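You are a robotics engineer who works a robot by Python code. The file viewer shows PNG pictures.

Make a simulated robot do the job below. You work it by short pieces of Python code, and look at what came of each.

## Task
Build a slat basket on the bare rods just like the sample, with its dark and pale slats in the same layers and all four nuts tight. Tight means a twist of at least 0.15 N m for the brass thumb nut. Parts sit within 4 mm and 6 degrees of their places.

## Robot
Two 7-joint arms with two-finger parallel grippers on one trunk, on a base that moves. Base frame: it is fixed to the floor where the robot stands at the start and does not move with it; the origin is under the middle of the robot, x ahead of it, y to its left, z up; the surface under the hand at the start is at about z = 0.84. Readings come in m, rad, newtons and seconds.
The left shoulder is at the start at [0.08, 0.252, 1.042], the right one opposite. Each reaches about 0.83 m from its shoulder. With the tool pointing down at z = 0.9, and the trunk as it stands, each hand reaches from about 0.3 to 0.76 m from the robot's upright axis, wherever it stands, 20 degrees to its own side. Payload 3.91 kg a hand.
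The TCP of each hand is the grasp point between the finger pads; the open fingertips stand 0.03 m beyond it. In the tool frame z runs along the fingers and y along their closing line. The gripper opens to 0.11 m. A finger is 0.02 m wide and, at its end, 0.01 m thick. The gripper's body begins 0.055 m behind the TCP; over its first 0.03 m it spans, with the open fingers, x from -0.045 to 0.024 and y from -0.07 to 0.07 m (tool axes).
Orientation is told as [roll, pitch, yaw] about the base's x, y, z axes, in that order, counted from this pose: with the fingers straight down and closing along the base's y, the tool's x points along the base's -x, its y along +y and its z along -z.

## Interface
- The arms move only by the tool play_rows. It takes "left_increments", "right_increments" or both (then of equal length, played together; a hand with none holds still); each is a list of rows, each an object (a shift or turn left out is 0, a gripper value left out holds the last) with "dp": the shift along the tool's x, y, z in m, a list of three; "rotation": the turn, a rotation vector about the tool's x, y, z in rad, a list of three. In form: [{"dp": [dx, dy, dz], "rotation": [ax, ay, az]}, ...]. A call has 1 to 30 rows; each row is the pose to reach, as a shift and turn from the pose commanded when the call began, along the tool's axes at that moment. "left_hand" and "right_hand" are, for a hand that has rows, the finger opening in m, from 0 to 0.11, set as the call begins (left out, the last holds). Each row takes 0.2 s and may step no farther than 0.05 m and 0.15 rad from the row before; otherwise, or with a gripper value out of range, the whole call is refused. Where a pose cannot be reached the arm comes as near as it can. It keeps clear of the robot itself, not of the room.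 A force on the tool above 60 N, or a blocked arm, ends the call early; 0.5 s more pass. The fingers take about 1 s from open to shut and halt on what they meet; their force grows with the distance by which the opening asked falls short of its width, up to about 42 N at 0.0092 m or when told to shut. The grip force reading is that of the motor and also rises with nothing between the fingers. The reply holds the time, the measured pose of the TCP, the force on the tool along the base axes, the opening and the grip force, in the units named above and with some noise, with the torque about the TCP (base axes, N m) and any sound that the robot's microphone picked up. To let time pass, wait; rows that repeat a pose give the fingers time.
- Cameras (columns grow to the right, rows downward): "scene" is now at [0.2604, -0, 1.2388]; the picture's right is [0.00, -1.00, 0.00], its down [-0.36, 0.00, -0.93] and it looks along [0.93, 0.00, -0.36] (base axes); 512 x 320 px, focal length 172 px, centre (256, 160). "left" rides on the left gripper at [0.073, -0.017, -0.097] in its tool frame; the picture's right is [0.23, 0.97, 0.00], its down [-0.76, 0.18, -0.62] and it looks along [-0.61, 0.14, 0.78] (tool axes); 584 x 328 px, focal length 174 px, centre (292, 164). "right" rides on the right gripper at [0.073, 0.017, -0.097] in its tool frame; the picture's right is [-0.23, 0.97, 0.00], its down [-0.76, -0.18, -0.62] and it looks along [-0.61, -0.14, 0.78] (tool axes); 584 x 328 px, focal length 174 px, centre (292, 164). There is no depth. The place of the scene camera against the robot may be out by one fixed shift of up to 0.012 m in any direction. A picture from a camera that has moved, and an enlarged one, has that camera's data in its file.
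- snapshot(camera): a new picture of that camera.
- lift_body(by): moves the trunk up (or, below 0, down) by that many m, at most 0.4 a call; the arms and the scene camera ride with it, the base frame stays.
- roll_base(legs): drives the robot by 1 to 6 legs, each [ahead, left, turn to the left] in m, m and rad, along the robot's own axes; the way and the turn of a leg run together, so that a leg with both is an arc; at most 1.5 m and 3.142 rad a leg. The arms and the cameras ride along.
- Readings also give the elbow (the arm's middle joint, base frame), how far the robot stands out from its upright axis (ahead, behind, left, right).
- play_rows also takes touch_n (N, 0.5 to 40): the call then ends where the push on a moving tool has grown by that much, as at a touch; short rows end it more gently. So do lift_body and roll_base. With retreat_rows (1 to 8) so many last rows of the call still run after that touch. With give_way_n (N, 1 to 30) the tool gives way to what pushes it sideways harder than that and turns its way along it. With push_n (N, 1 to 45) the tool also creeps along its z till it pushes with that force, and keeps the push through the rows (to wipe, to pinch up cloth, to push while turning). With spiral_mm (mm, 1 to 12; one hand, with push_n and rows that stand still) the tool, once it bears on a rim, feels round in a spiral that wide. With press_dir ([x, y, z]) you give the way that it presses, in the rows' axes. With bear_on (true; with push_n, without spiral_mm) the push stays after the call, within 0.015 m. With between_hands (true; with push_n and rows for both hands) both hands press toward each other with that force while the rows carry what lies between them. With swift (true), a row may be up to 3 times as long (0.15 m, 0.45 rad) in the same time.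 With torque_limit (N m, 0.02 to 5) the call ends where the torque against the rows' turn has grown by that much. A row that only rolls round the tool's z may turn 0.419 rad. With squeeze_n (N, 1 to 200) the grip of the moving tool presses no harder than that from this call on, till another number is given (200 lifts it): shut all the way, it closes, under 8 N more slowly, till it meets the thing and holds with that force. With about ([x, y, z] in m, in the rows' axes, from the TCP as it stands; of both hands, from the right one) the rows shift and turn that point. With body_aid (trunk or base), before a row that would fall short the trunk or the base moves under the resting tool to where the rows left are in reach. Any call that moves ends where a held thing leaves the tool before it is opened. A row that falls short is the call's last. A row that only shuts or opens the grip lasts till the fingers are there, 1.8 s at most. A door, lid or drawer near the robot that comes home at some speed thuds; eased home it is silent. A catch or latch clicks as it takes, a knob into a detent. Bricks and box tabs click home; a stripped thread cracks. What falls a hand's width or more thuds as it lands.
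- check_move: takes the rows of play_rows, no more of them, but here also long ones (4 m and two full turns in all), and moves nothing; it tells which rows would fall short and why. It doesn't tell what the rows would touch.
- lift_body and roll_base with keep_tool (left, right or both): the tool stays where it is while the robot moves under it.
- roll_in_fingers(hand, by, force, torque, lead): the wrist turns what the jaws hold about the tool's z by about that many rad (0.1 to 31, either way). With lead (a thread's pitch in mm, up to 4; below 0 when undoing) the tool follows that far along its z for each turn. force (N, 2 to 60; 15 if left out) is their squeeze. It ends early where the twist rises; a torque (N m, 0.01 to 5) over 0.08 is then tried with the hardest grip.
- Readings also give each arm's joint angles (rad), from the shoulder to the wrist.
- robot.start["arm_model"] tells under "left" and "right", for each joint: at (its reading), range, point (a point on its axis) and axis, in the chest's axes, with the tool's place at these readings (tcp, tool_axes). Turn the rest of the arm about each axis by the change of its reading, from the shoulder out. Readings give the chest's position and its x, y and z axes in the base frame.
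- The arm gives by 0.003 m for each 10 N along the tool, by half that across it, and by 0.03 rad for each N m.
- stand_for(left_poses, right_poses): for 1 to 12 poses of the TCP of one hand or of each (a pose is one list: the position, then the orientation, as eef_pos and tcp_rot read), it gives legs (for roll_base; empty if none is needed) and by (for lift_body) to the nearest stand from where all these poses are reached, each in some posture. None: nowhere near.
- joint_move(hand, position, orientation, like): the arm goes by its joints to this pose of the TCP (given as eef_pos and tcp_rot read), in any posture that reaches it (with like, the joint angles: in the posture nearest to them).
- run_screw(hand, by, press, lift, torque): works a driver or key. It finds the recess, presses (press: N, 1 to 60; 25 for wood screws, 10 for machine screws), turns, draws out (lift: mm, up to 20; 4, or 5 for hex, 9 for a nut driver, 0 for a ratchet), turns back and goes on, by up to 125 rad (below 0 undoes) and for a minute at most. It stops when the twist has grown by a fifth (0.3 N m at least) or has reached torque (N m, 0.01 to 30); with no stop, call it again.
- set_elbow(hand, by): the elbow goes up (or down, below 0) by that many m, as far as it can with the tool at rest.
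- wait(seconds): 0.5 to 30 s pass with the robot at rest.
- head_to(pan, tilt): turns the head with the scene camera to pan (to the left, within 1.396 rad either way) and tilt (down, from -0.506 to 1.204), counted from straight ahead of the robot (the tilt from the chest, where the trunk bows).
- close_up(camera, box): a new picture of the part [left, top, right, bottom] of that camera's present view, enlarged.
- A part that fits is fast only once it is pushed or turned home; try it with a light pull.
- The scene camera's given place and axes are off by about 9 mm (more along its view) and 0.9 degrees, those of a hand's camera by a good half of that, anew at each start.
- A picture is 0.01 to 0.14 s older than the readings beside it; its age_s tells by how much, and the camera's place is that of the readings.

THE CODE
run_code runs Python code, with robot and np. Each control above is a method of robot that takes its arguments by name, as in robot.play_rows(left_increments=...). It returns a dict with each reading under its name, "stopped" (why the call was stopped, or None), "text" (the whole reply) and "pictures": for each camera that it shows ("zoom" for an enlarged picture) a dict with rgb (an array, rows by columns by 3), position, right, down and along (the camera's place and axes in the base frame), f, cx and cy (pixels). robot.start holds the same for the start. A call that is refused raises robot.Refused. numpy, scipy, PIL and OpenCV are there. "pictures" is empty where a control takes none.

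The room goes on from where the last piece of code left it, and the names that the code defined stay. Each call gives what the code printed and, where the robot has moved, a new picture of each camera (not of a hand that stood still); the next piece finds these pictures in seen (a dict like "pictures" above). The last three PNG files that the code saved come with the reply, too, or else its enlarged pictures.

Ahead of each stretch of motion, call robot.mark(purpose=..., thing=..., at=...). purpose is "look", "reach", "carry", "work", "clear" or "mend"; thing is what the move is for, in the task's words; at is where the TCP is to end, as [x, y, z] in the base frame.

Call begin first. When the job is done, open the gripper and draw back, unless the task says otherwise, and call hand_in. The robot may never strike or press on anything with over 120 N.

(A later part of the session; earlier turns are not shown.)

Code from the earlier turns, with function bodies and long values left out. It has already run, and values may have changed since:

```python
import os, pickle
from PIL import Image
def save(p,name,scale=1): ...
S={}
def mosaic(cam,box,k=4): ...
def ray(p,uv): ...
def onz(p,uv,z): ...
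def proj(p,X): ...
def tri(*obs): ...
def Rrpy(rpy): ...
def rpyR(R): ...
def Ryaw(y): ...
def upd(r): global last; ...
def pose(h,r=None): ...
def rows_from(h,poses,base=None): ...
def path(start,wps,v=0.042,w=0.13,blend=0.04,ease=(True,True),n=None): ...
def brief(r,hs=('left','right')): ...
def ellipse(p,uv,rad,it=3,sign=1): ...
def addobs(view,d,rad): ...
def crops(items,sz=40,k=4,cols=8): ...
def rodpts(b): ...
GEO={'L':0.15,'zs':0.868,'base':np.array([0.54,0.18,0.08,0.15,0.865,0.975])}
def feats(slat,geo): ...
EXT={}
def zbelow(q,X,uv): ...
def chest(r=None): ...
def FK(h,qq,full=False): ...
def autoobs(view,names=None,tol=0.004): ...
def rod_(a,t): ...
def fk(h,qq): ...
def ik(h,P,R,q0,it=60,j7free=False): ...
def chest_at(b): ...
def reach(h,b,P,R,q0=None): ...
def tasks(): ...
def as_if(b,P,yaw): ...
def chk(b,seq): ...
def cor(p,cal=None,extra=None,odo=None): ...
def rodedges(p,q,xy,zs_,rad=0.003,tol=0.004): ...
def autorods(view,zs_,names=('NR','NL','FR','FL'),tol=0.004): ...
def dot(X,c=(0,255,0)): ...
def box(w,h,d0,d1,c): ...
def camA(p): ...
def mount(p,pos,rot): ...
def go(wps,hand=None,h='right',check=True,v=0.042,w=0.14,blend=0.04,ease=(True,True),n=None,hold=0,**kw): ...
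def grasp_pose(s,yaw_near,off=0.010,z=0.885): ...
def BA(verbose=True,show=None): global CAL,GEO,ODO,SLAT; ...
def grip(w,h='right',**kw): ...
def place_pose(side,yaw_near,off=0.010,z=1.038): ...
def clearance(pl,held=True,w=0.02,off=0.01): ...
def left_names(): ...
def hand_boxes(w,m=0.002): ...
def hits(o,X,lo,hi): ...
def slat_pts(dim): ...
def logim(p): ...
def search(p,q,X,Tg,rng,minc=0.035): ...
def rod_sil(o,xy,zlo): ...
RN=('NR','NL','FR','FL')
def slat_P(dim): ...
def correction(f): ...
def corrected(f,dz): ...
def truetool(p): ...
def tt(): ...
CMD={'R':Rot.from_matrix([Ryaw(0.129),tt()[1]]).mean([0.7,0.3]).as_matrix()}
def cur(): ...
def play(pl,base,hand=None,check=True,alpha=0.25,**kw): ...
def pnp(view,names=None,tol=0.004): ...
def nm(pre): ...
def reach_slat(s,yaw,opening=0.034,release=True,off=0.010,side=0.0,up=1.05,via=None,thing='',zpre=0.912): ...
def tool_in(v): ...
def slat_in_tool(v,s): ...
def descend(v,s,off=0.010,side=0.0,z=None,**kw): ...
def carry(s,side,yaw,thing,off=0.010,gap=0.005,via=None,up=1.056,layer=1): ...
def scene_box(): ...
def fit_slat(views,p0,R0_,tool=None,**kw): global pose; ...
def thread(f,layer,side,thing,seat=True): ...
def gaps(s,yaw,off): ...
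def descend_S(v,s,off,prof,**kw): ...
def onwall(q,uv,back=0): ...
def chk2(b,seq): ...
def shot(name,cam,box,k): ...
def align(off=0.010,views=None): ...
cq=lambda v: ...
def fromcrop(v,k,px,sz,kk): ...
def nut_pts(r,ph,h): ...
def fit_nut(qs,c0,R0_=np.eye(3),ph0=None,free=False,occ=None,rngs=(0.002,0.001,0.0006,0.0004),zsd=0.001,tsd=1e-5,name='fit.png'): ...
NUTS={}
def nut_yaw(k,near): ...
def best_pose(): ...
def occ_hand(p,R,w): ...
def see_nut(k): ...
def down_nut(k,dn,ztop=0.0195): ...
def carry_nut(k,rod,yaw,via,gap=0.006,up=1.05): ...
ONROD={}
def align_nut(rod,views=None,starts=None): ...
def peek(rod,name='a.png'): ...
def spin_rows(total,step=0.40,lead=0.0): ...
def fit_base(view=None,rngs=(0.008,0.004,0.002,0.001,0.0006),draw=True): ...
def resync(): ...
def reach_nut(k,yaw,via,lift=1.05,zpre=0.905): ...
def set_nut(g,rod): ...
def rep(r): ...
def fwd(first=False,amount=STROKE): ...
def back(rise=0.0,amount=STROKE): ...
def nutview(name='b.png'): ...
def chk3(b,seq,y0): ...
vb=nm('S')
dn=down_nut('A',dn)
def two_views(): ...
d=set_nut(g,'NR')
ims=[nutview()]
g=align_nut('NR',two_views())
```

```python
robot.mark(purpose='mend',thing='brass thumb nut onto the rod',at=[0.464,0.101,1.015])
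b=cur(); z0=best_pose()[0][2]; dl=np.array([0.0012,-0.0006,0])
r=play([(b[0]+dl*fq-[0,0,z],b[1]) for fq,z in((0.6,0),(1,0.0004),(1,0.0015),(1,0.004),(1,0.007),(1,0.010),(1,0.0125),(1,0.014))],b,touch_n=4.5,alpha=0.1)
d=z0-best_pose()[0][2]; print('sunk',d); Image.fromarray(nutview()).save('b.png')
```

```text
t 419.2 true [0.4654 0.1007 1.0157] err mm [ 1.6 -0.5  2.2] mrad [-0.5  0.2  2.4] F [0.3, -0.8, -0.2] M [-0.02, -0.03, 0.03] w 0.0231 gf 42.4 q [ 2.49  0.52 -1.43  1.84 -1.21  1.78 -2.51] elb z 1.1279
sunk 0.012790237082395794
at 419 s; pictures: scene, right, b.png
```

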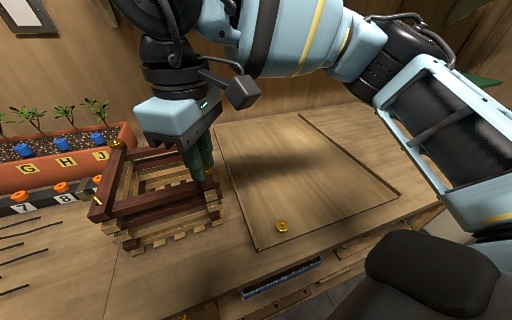

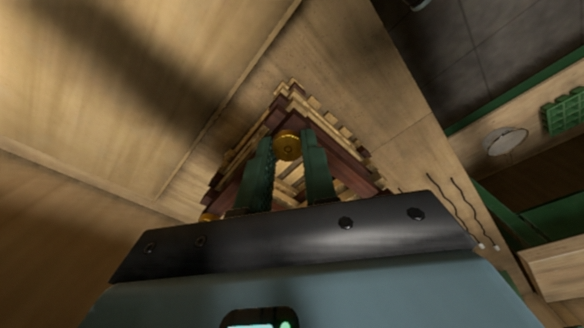

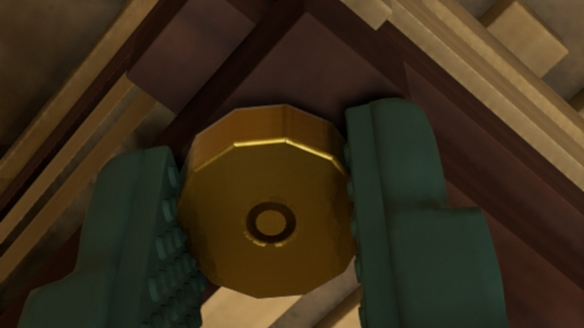

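```python
robot.mark(purpose='work',thing='screw down brass thumb nut',at=[0.464,0.10,1.013])
ims=[nutview()]; r=fwd(True); ims.append(nutview())
for i in range(3):
    if r['stopped']: break
    back(0.0032 if i==0 else 0); r=fwd(); ims.append(nutview())
Image.fromarray(np.hstack([i[:,150:410] for i in ims])).save('b.png')
```

```text
t 423.4 z [0.4664, 0.0991, 1.0136] F [-0.2, -0.4, 4.6] M [-0.06, 0.01, 0.03] w 0.0231 gf 42.3 j7 2.531  []
t 427.9 z [0.4651, 0.1007, 1.016] F [0.6, 0.1, 0.1] M [-0.05, -0.04, 0.01] w 0.034 gf 0.1 j7 -2.508  []
t 431.9 z [0.4657, 0.1005, 1.0149] F [-0.1, -0.9, 3.5] M [0.0, -0.01, 0.02] w 0.025 gf 20.1 j7 2.635  []
t 436.0 z [0.4657, 0.1003, 1.0148] F [0.6, 0.0, 0.2] M [0.01, 0.03, 0.02] w 0.0339 gf 0.1 j7 -2.505  []
t 440.1 z [0.4652, 0.0994, 1.0137] F [-2.8, 0.4, 0.7] M [0.03, 0.03, -0.03] w 0.0246 gf 21.0 j7 2.634  []
t 444.1 z [0.4652, 0.0991, 1.0137] F [-0.2, 0.6, -1.1] M [0.0, 0.0, -0.03] w 0.0339 gf 0.2 j7 -2.506  []
t 448.1 z [0.4651, 0.1, 1.0123] F [0.6, 0.0, 0.2] M [0.02, -0.02, 0.02] w 0.0231 gf 15.4 j7 2.653  []
at 448 s; pictures: scene, right, b.png
```

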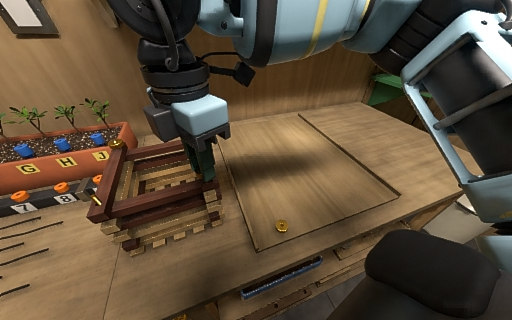

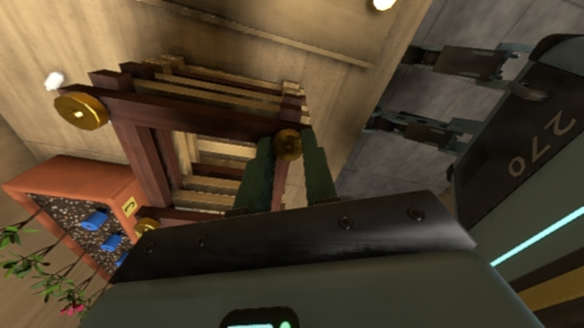

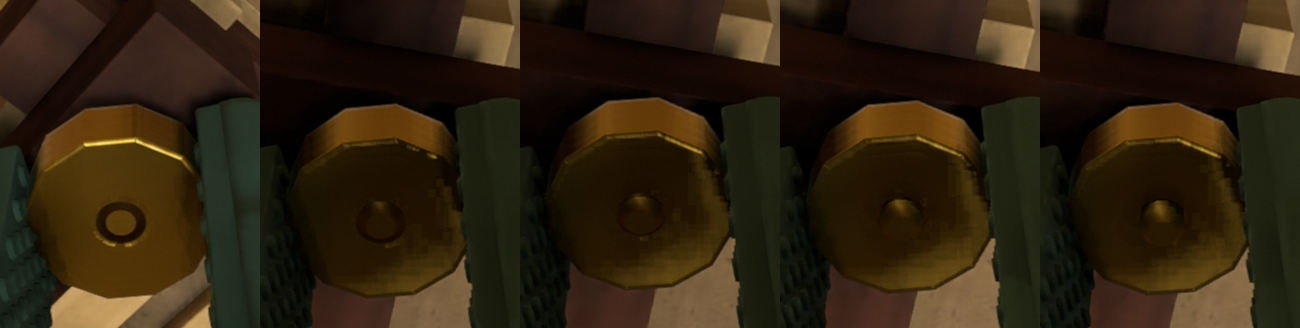

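```python
r=back(0.0015,amount=2*np.pi*7/12)
robot.mark(purpose='work',thing='tighten brass thumb nut',at=[0.464,0.10,1.013])
r=upd(robot.roll_in_fingers(hand='right',by=9,lead=1.0,torque=0.25,force=15)); brief(r,('right',))
Image.fromarray(nutview()).save('b.png'); z=peek('NR')
```

```text
t 451.4 z [0.4641, 0.0992, 1.0147] F [-0.2, 0.1, 0.3] M [0.02, -0.02, -0.01] w 0.0346 gf 0.0 j7 -0.937  []
t 478.5 stopped: the twist at the wrist rose to the torque asked for
  right pos [0.463, 0.0991, 1.0126] rot [0.001, 0.001, -2.938] F [1.0, 0.1, -0.3] M [-0.01, -0.01, -0.02] w 0.0393 gf 0.0 q [2.519, 0.52, -1.45, 1.845, -1.196, 1.763, 1.473]
  | fingers rolled: 5.463
  | strokes: 4
  | stopped: the twist at the wrist rose to the torque asked for
  chest [0.0655, 0.0849, 1.0379] base [0.0019, 0.0649, 0.302]
at 479 s; pictures: scene, right, b.png, a.png
```

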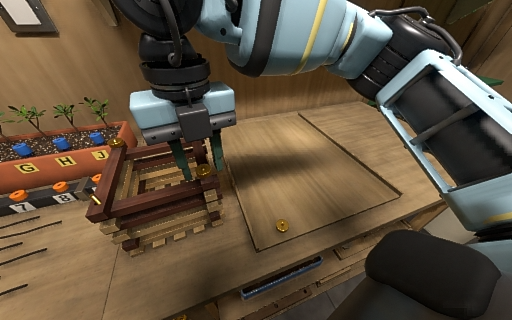

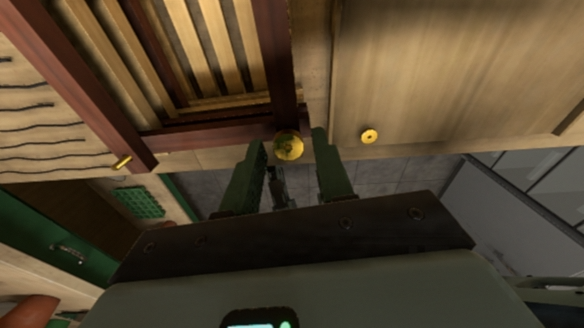

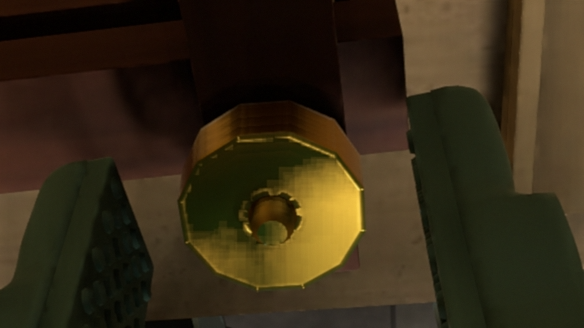

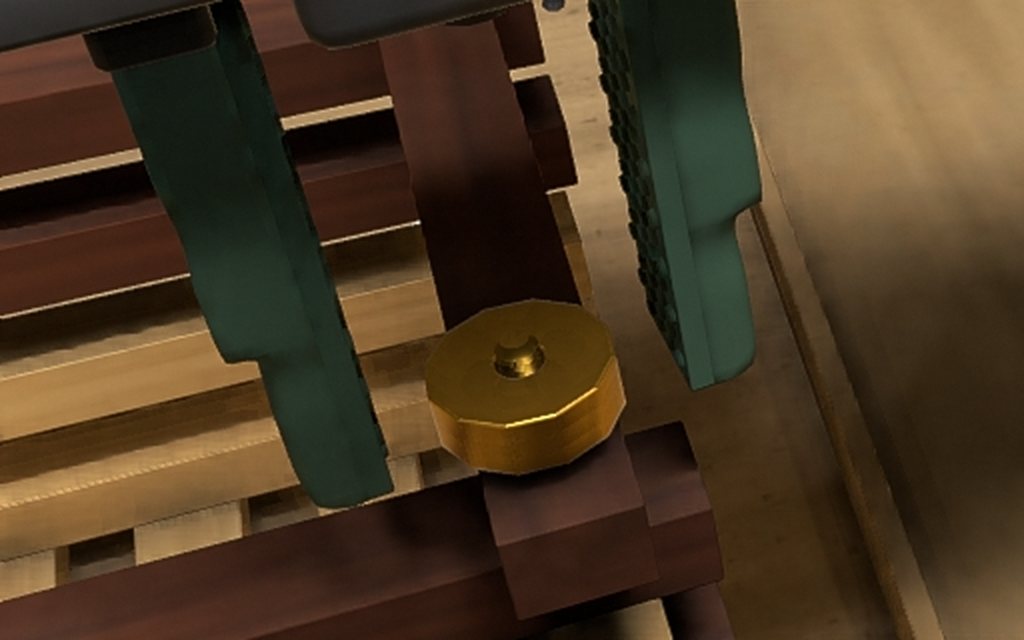

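```python
ONROD['NR']=True
def clear_basket(pl,w=0.038):
    boxes=[((-0.01,-w/2-0.016,-0.055),(0.01,w/2+0.016,0.033)),((-0.045,-0.07,-0.2),(0.03,0.07,-0.055)),((0.06,0,-0.14),(0.108,0.04,-0.095))]
    b=GEO['base']; ex=np.array([np.cos(b[2]),np.sin(b[2])]); ey=np.array([-ex[1],ex[0]]); u=np.linspace(-0.096,0.096,25)
    pts=np.array([[*(b[:2]+ex*a+ey*c),z] for s in(-0.096,0.096) for t in u for a,c in((s,t),(t,s)) for z in(0.88,0.92,0.95,0.982)]+[[*(p[:2]+d),0.998] for k,p in rodpts(b).items() if k[2]=='t' for d in([0.013,0],[-0.013,0],[0,0.013],[0,-0.013])])
    return np.round([1000*min(np.linalg.norm(np.maximum(0,np.maximum(np.array(lo)-(pts-p)@R,(pts-p)@R-np.array(hi))),axis=1).min() for lo,hi in boxes) for p,R in pl])
resync(); b=(best_pose()[0],CMD['R']); c=NUTS['B'][0]; gR=Ryaw(nut_yaw('B',-0.9))
b2=(b[0]+[0,0,0.026],b[1])
pl=[(b[0]+[0,0,0.01],b[1]),b2]+path(b2,[(b[0]+[-0.012,-0.02,0.036],Ryaw(-2.7)),(np.r_[c[:2]+[0.005,0.005],1.0],Ryaw(-1.4)),(np.r_[c[:2],0.905],gR)],w=0.14,v=0.04,ease=(False,True))
cb=clear_basket(pl); print(cb); assert cb[1:].min()>=8
robot.mark(purpose='reach',thing='last brass thumb nut',at=[round(c[0],3),round(c[1],3),0.884])
r=play(pl,b,hand=0.038); dn=see_nut('B')
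```

```text
[ 0.  9. 14. 14. 19. 24. 27. 35. 45. 56. 66. 72. 75. 77. 65. 47. 41. 40. 39.]
t 482.8 true [ 0.397  -0.0286  0.9056] err mm [-1.6 -0.8  0.6] mrad [ 1.7 -3.8 -1.2] F [0.6, -0.3, 0.6] M [-0.01, -0.03, 0.02] w 0.0383 gf 0.1 q [ 2.25  0.96 -1.39  2.43 -1.36  1.7  -0.45] elb z 1.0489
nut [ 0.3972 -0.0288  0.8655] phase 0.146 r 12.50 h 9.20 tilt [0. 0.] inliers 51 of 55
nut in tool [-0.3 -0.2 40.1] seen - known [-1.4 -1.1  1.5] readings [ 0.397  -0.0286  0.9056] [ 0.3991 -0.0285  0.9036]
at 483 s; pictures: scene, right, fit.png
```

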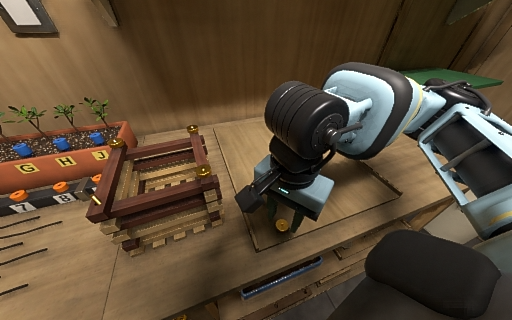

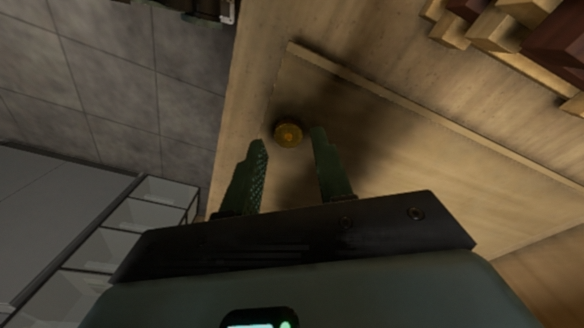

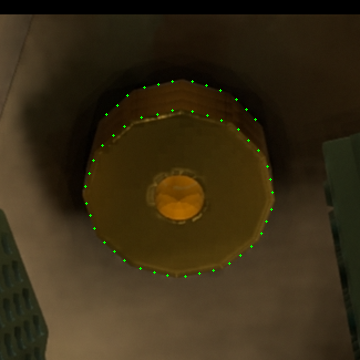

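```python
vb=nm('S'); shot(vb,'scene',[70,110,240,270],6); fit_base(vb)
dn=down_nut('B',dn,ztop=0.020)
r=carry_nut('B','NL',1.1,[([0.41,0.03,1.052],Ryaw(-0.25))],gap=0.005)
g=align_nut('NL',two_views())
```

```text
basket moved [-1.4 -1.2 -4.8] inliers 49 of 91
[0.5291 0.1818 0.1012 0.15   0.8688 0.9968]
t 484.0 true [ 0.3995 -0.0283  0.8846] err mm [ 2.3  0.6 -0.8] mrad [-1.1 -2.2 -2.7] F [-0.1, 0.1, -0.4] M [-0.02, 0.0, 0.01] w 0.0383 gf 0.0 q [ 2.2   0.96 -1.41  2.44 -1.42  1.68 -0.45] elb z 1.0394
nut [ 0.3995 -0.0285  0.864 ] phase 0.151 r 12.50 h 9.20 tilt [ 0. -0.] inliers 55 of 55
nut in tool [-0.1 -0.1 20.6] seen - known [ 0.9 -0.8  0.1] readings [ 0.3995 -0.0283  0.8846] [ 0.3993 -0.028   0.8839]
clear [66. 66. 63. 65. 69. 77. 63. 50. 45. 43. 39. 31. 30. 35. 47. 35. 26. 23. 17.  8.]
t 488.9 true [0.4473 0.2493 1.0341] err mm [ 0.4  0.4 -0.7] mrad [ 0.2 -1.3 -3.5] F [0.7, 0.3, 0.3] M [0.0, -0.01, -0.02] w 0.0232 gf 41.9 q [ 2.51  0.06 -1.4   1.37 -1.27  1.81 -2.56] elb z 1.1415
nut [0.4475 0.2496 1.0138] phase 0.396 r 12.50 h 9.20 tilt [-0.  0.] inliers 41 of 41
starts [[0.4752, 0.0008, 0.0004], [0.4709, 0.0008, 0.0], [0.4604, 0.0004, 0.0]]
R75 nut n50 0.33; NL n4 0.81 ext [ 1.   0.1 -0.4  0.1 -0.1 -0. ]
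S76 nut n45 0.35; NL n22 0.09 ext [-0.3 -0.1  0.1  0.1 -0.2  0. ]
nut bottom - tip mm [0.55 0.02 3.54] sd [0.71 0.61 0.63] nut in tool [-0.43 -0.03 20.29] base moved [ 0.81  0.52 -4.74] tool rpy [-0.0011 -0.0007  1.0965]
at 489 s; pictures: scene, right, fit.png
```

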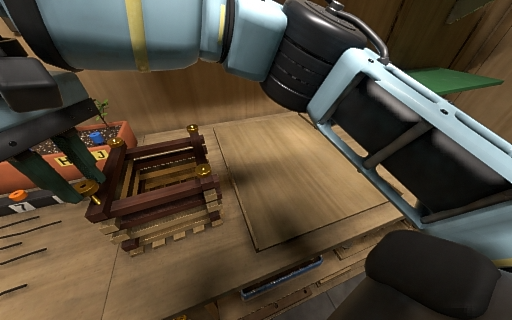

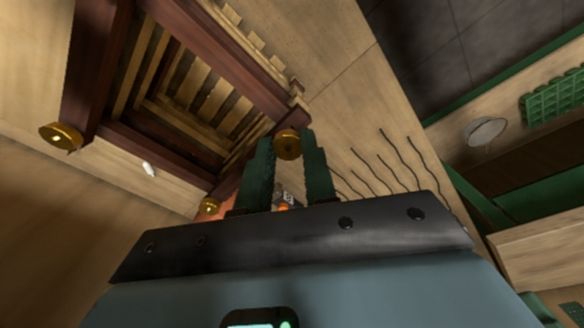

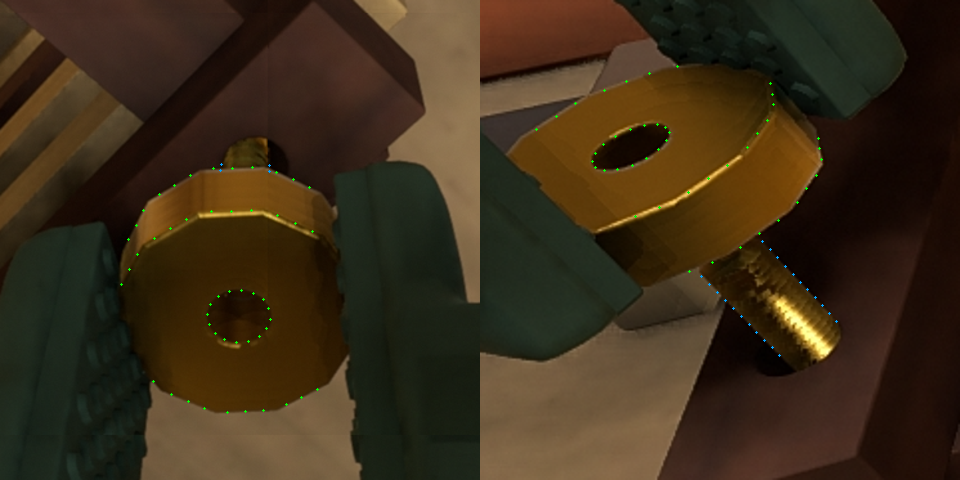

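```python
g['e'][:2]*=0.6
d=set_nut(g,'NL'); ims=[nutview()]
if d>0.009:
    robot.mark(purpose='work',thing='screw down brass thumb nut',at=[0.447,0.249,1.013])
    r=fwd(True); ims.append(nutview())
    for i in range(3):
        if r['stopped']: break
        back(0.002 if i==0 else 0); r=fwd(); ims.append(nutview())
Image.fromarray(np.hstack([i[:,150:410] for i in ims])).save('b.png')
```

```text
t 491.0 true [0.4476 0.25   1.0176] err mm [0.7 0.7 1.1] mrad [-1.1  0.6 -0.5] F [-1.0, -1.1, -2.1] M [0.03, 0.0, -0.01] w 0.0231 gf 41.5 q [ 2.5   0.07 -1.43  1.4  -1.27  1.78 -2.55] elb z 1.1373
sunk 13.3 mm over the tip
t 495.1 z [0.4481, 0.248, 1.0149] F [0.2, -0.3, 4.5] M [-0.02, 0.0, 0.03] w 0.0231 gf 41.8 j7 2.457  []
t 499.6 z [0.4485, 0.2471, 1.0158] F [-0.4, -0.8, -0.1] M [-0.01, -0.01, 0.01] w 0.0341 gf 0.1 j7 -2.543  []
t 504.2 z [0.4494, 0.2493, 1.0136] F [-0.2, -0.3, 0.1] M [-0.02, -0.04, -0.01] w 0.0248 gf 19.3 j7 2.58  []
t 508.7 z [0.4498, 0.249, 1.0141] F [0.2, -1.3, -0.7] M [-0.01, -0.02, 0.06] w 0.0335 gf 0.1 j7 -2.534  []
t 512.7 z [0.4493, 0.249, 1.0132] F [-0.3, -0.1, -0.1] M [-0.08, 0.03, 0.01] w 0.0248 gf 20.8 j7 2.557  []
t 516.7 z [0.4481, 0.2482, 1.0135] F [0.3, 0.1, -0.2] M [0.01, -0.01, 0.01] w 0.0337 gf 0.1 j7 -2.546  []
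t 520.8 z [0.4476, 0.2478, 1.0117] F [-1.0, 1.6, 0.1] M [0.03, -0.06, 0.03] w 0.0232 gf 15.8 j7 2.564  []
at 521 s; pictures: scene, right, b.png
```

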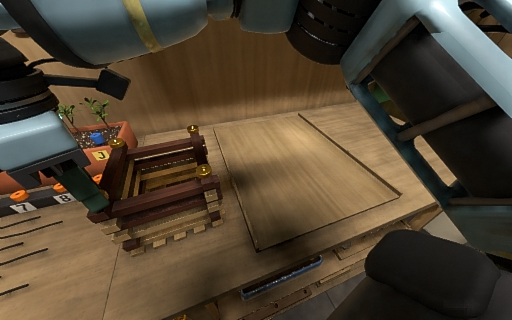

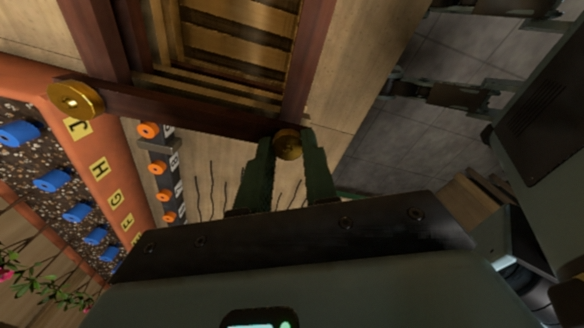

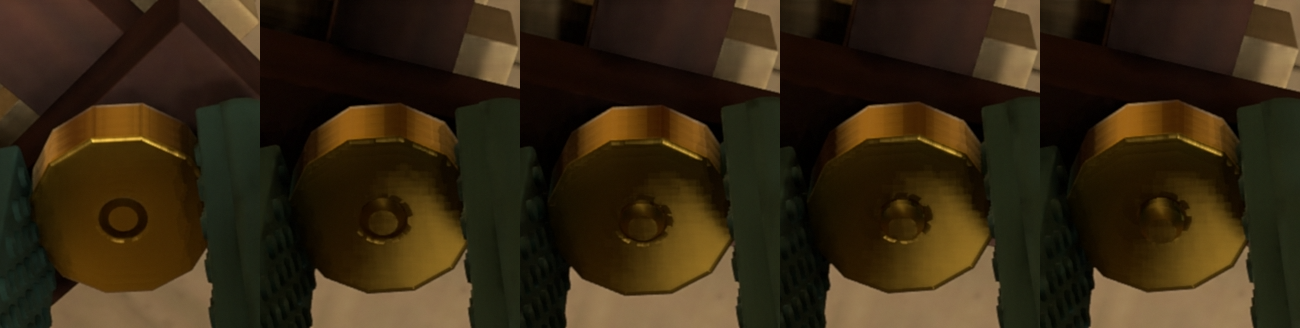

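```python
r=back(0.002,amount=2*np.pi*7/12)
robot.mark(purpose='work',thing='tighten brass thumb nut',at=[0.447,0.249,1.013])
r=upd(robot.roll_in_fingers(hand='right',by=9,lead=1.0,torque=0.25,force=15)); brief(r,('right',))
Image.fromarray(nutview()).save('b.png'); z=peek('NL')
```

```text
t 524.0 z [0.4479, 0.2481, 1.0157] F [-0.8, -0.1, 0.6] M [-0.03, 0.03, -0.01] w 0.0343 gf 0.1 j7 -0.981  []
t 567.0 stopped: the twist at the wrist rose to the torque asked for
  right pos [0.4484, 0.2483, 1.0143] rot [-0.005, 0.002, -2.232] F [-0.2, 0.4, -0.1] M [0.03, 0.0, -0.04] w 0.039 gf 0.0 q [2.494, 0.072, -1.431, 1.41, -1.272, 1.77, 0.784]
  | fingers rolled: 7.418
  | strokes: 6
  | stopped: the twist at the wrist rose to the torque asked for
  chest [0.0664, 0.0841, 1.0364] base [0.0019, 0.0649, 0.302]
at 567 s; pictures: scene, right, b.png, a.png
```

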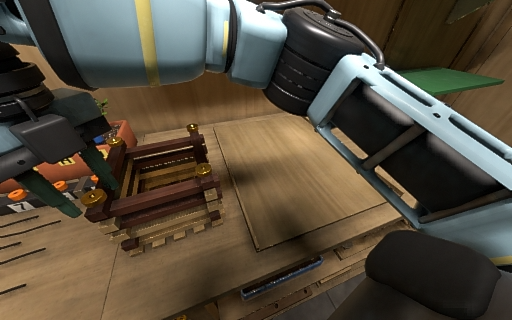

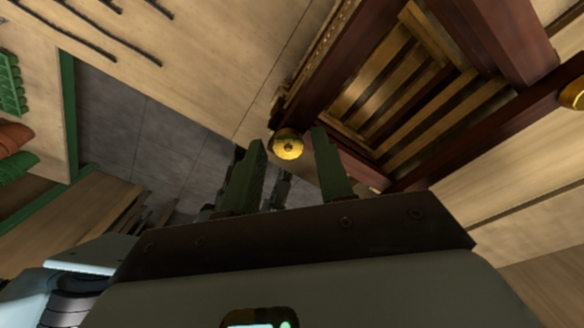

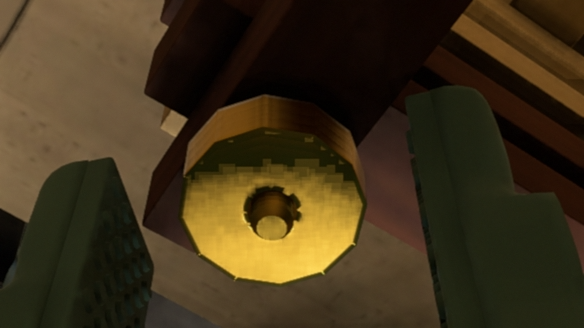

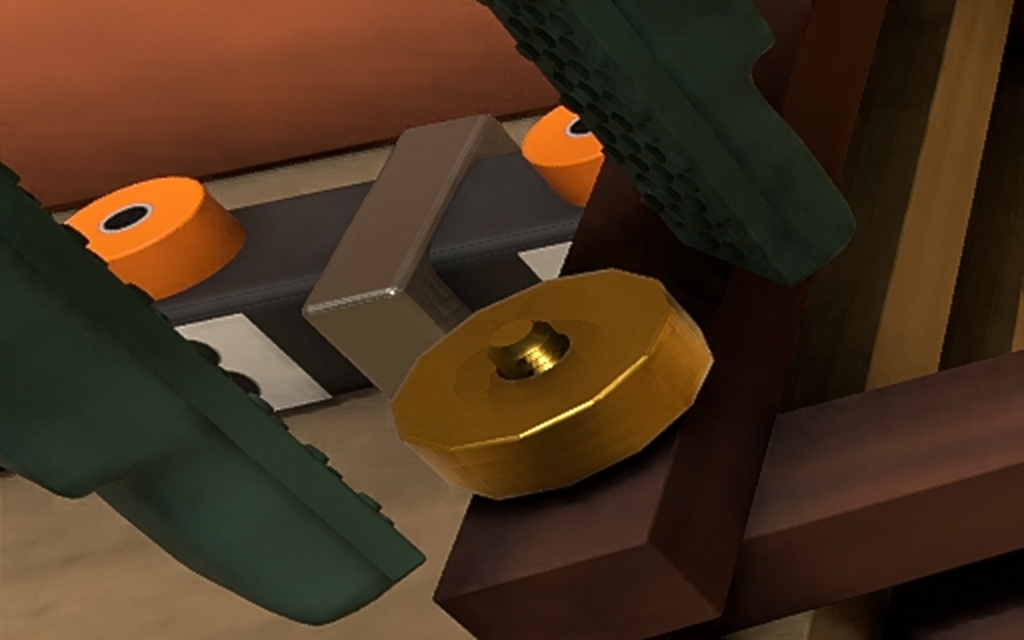

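```python
ONROD['NL']=True
robot.mark(purpose='clear',thing='finished basket',at=[0.48,-0.12,1.06])
resync(); b=(best_pose()[0],CMD['R']); b2=(b[0]+[0,0,0.03],b[1])
pl=[(b[0]+[0,0,0.011],b[1]),b2]+path(b2,[(b[0]+[0.003,-0.03,0.048],Ryaw(-2.15)),([0.48,-0.12,1.06],Ryaw(-1.2))],w=0.14,v=0.04,ease=(False,True))
cb=clear_basket(pl,0.09); print(cb); assert cb[1:].min()>=8
r=play(pl,b,hand=0.09)
vb=nm('S'); shot(vb,'scene',[70,110,240,270],6); save(S[vb],'a.png'); EXT[vb]=np.zeros(6)
b_before=GEO['base'].copy(); fit_base(vb); os.remove('fit.png')
RP=rodpts(GEO['base'])
for n in RN:
    fit_nut([(S[vb],cq(vb))],RP[n+'t']-[0,0,0.0035],name='n.png',zsd=0.0007)
os.remove('n.png')
```

```text
[  0.  13.  29.  42.  40.  31.  30.  44.  75. 107. 135. 159. 173. 179.]
t 570.4 true [ 0.4789 -0.1228  1.0583] err mm [-1.1 -2.8 -1.7] mrad [ 6.3 -1.7 -1.5] F [0.2, 0.1, 0.7] M [0.01, -0.04, -0.02] w 0.0898 gf 0.2 q [ 2.59  1.12 -1.34  2.01 -1.11  2.01 -0.61] elb z 1.1027
basket moved [-0.2 -0.   7.1] inliers 42 of 70
[0.5289 0.1818 0.1082 0.15   0.8688 0.9968]
nut [0.4647 0.0999 0.9913] phase 0.067 r 12.50 h 9.20 tilt [-0. -0.] inliers 54 of 58
nut [0.4492 0.2504 0.9907] phase 0.508 r 12.50 h 9.20 tilt [-0.  0.] inliers 55 of 60
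nut [0.6163 0.1162 0.9905] phase 0.123 r 12.50 h 9.20 tilt [-0.  0.] inliers 53 of 58
nut [0.5955 0.2643 0.9933] phase 0.512 r 12.50 h 9.20 tilt [ 0. -0.] inliers 53 of 58
at 570 s; pictures: scene, right, a.png
```

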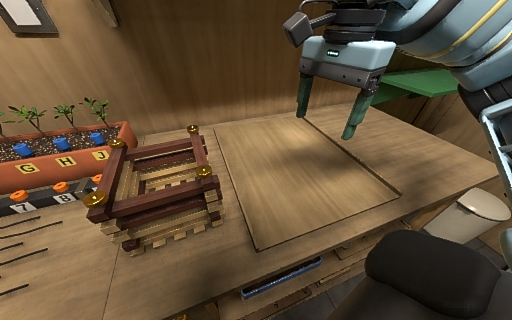

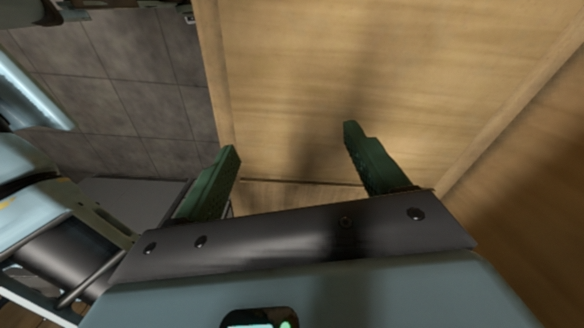

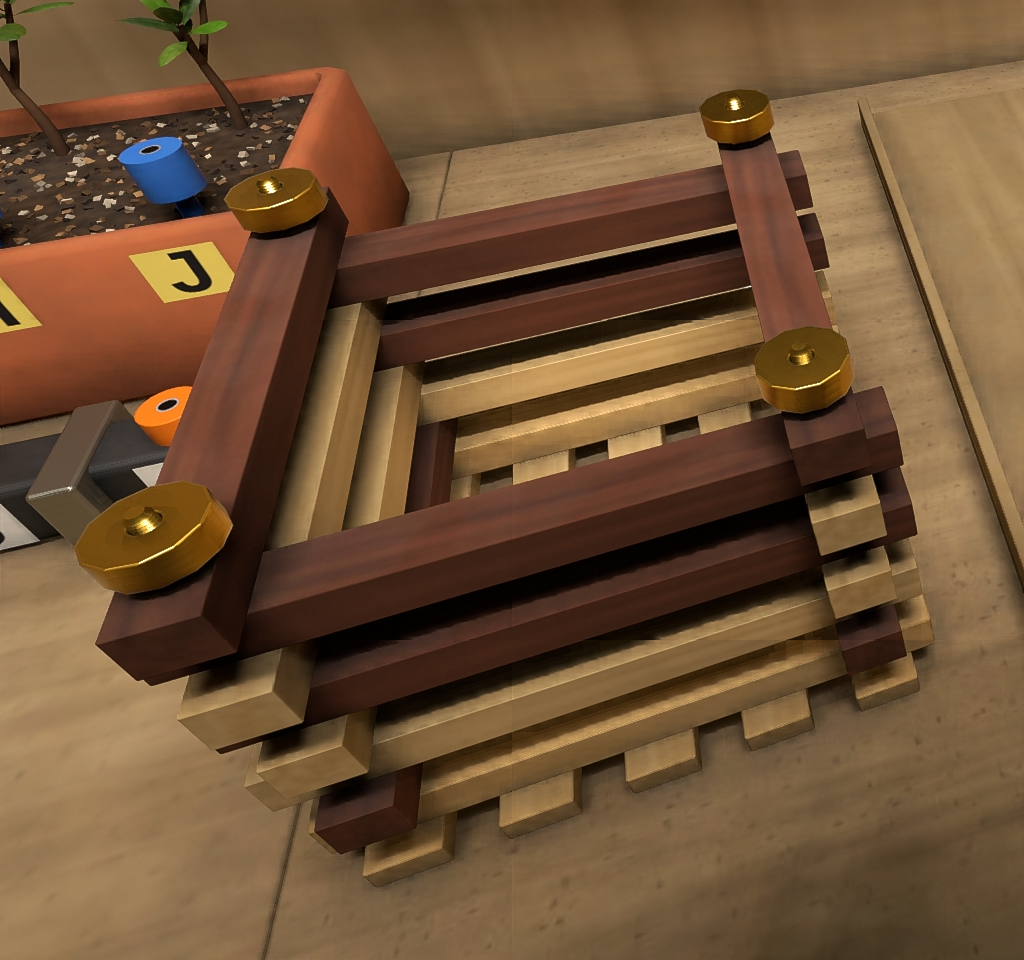

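Request:
hand_in()

```text
Handed in.
```

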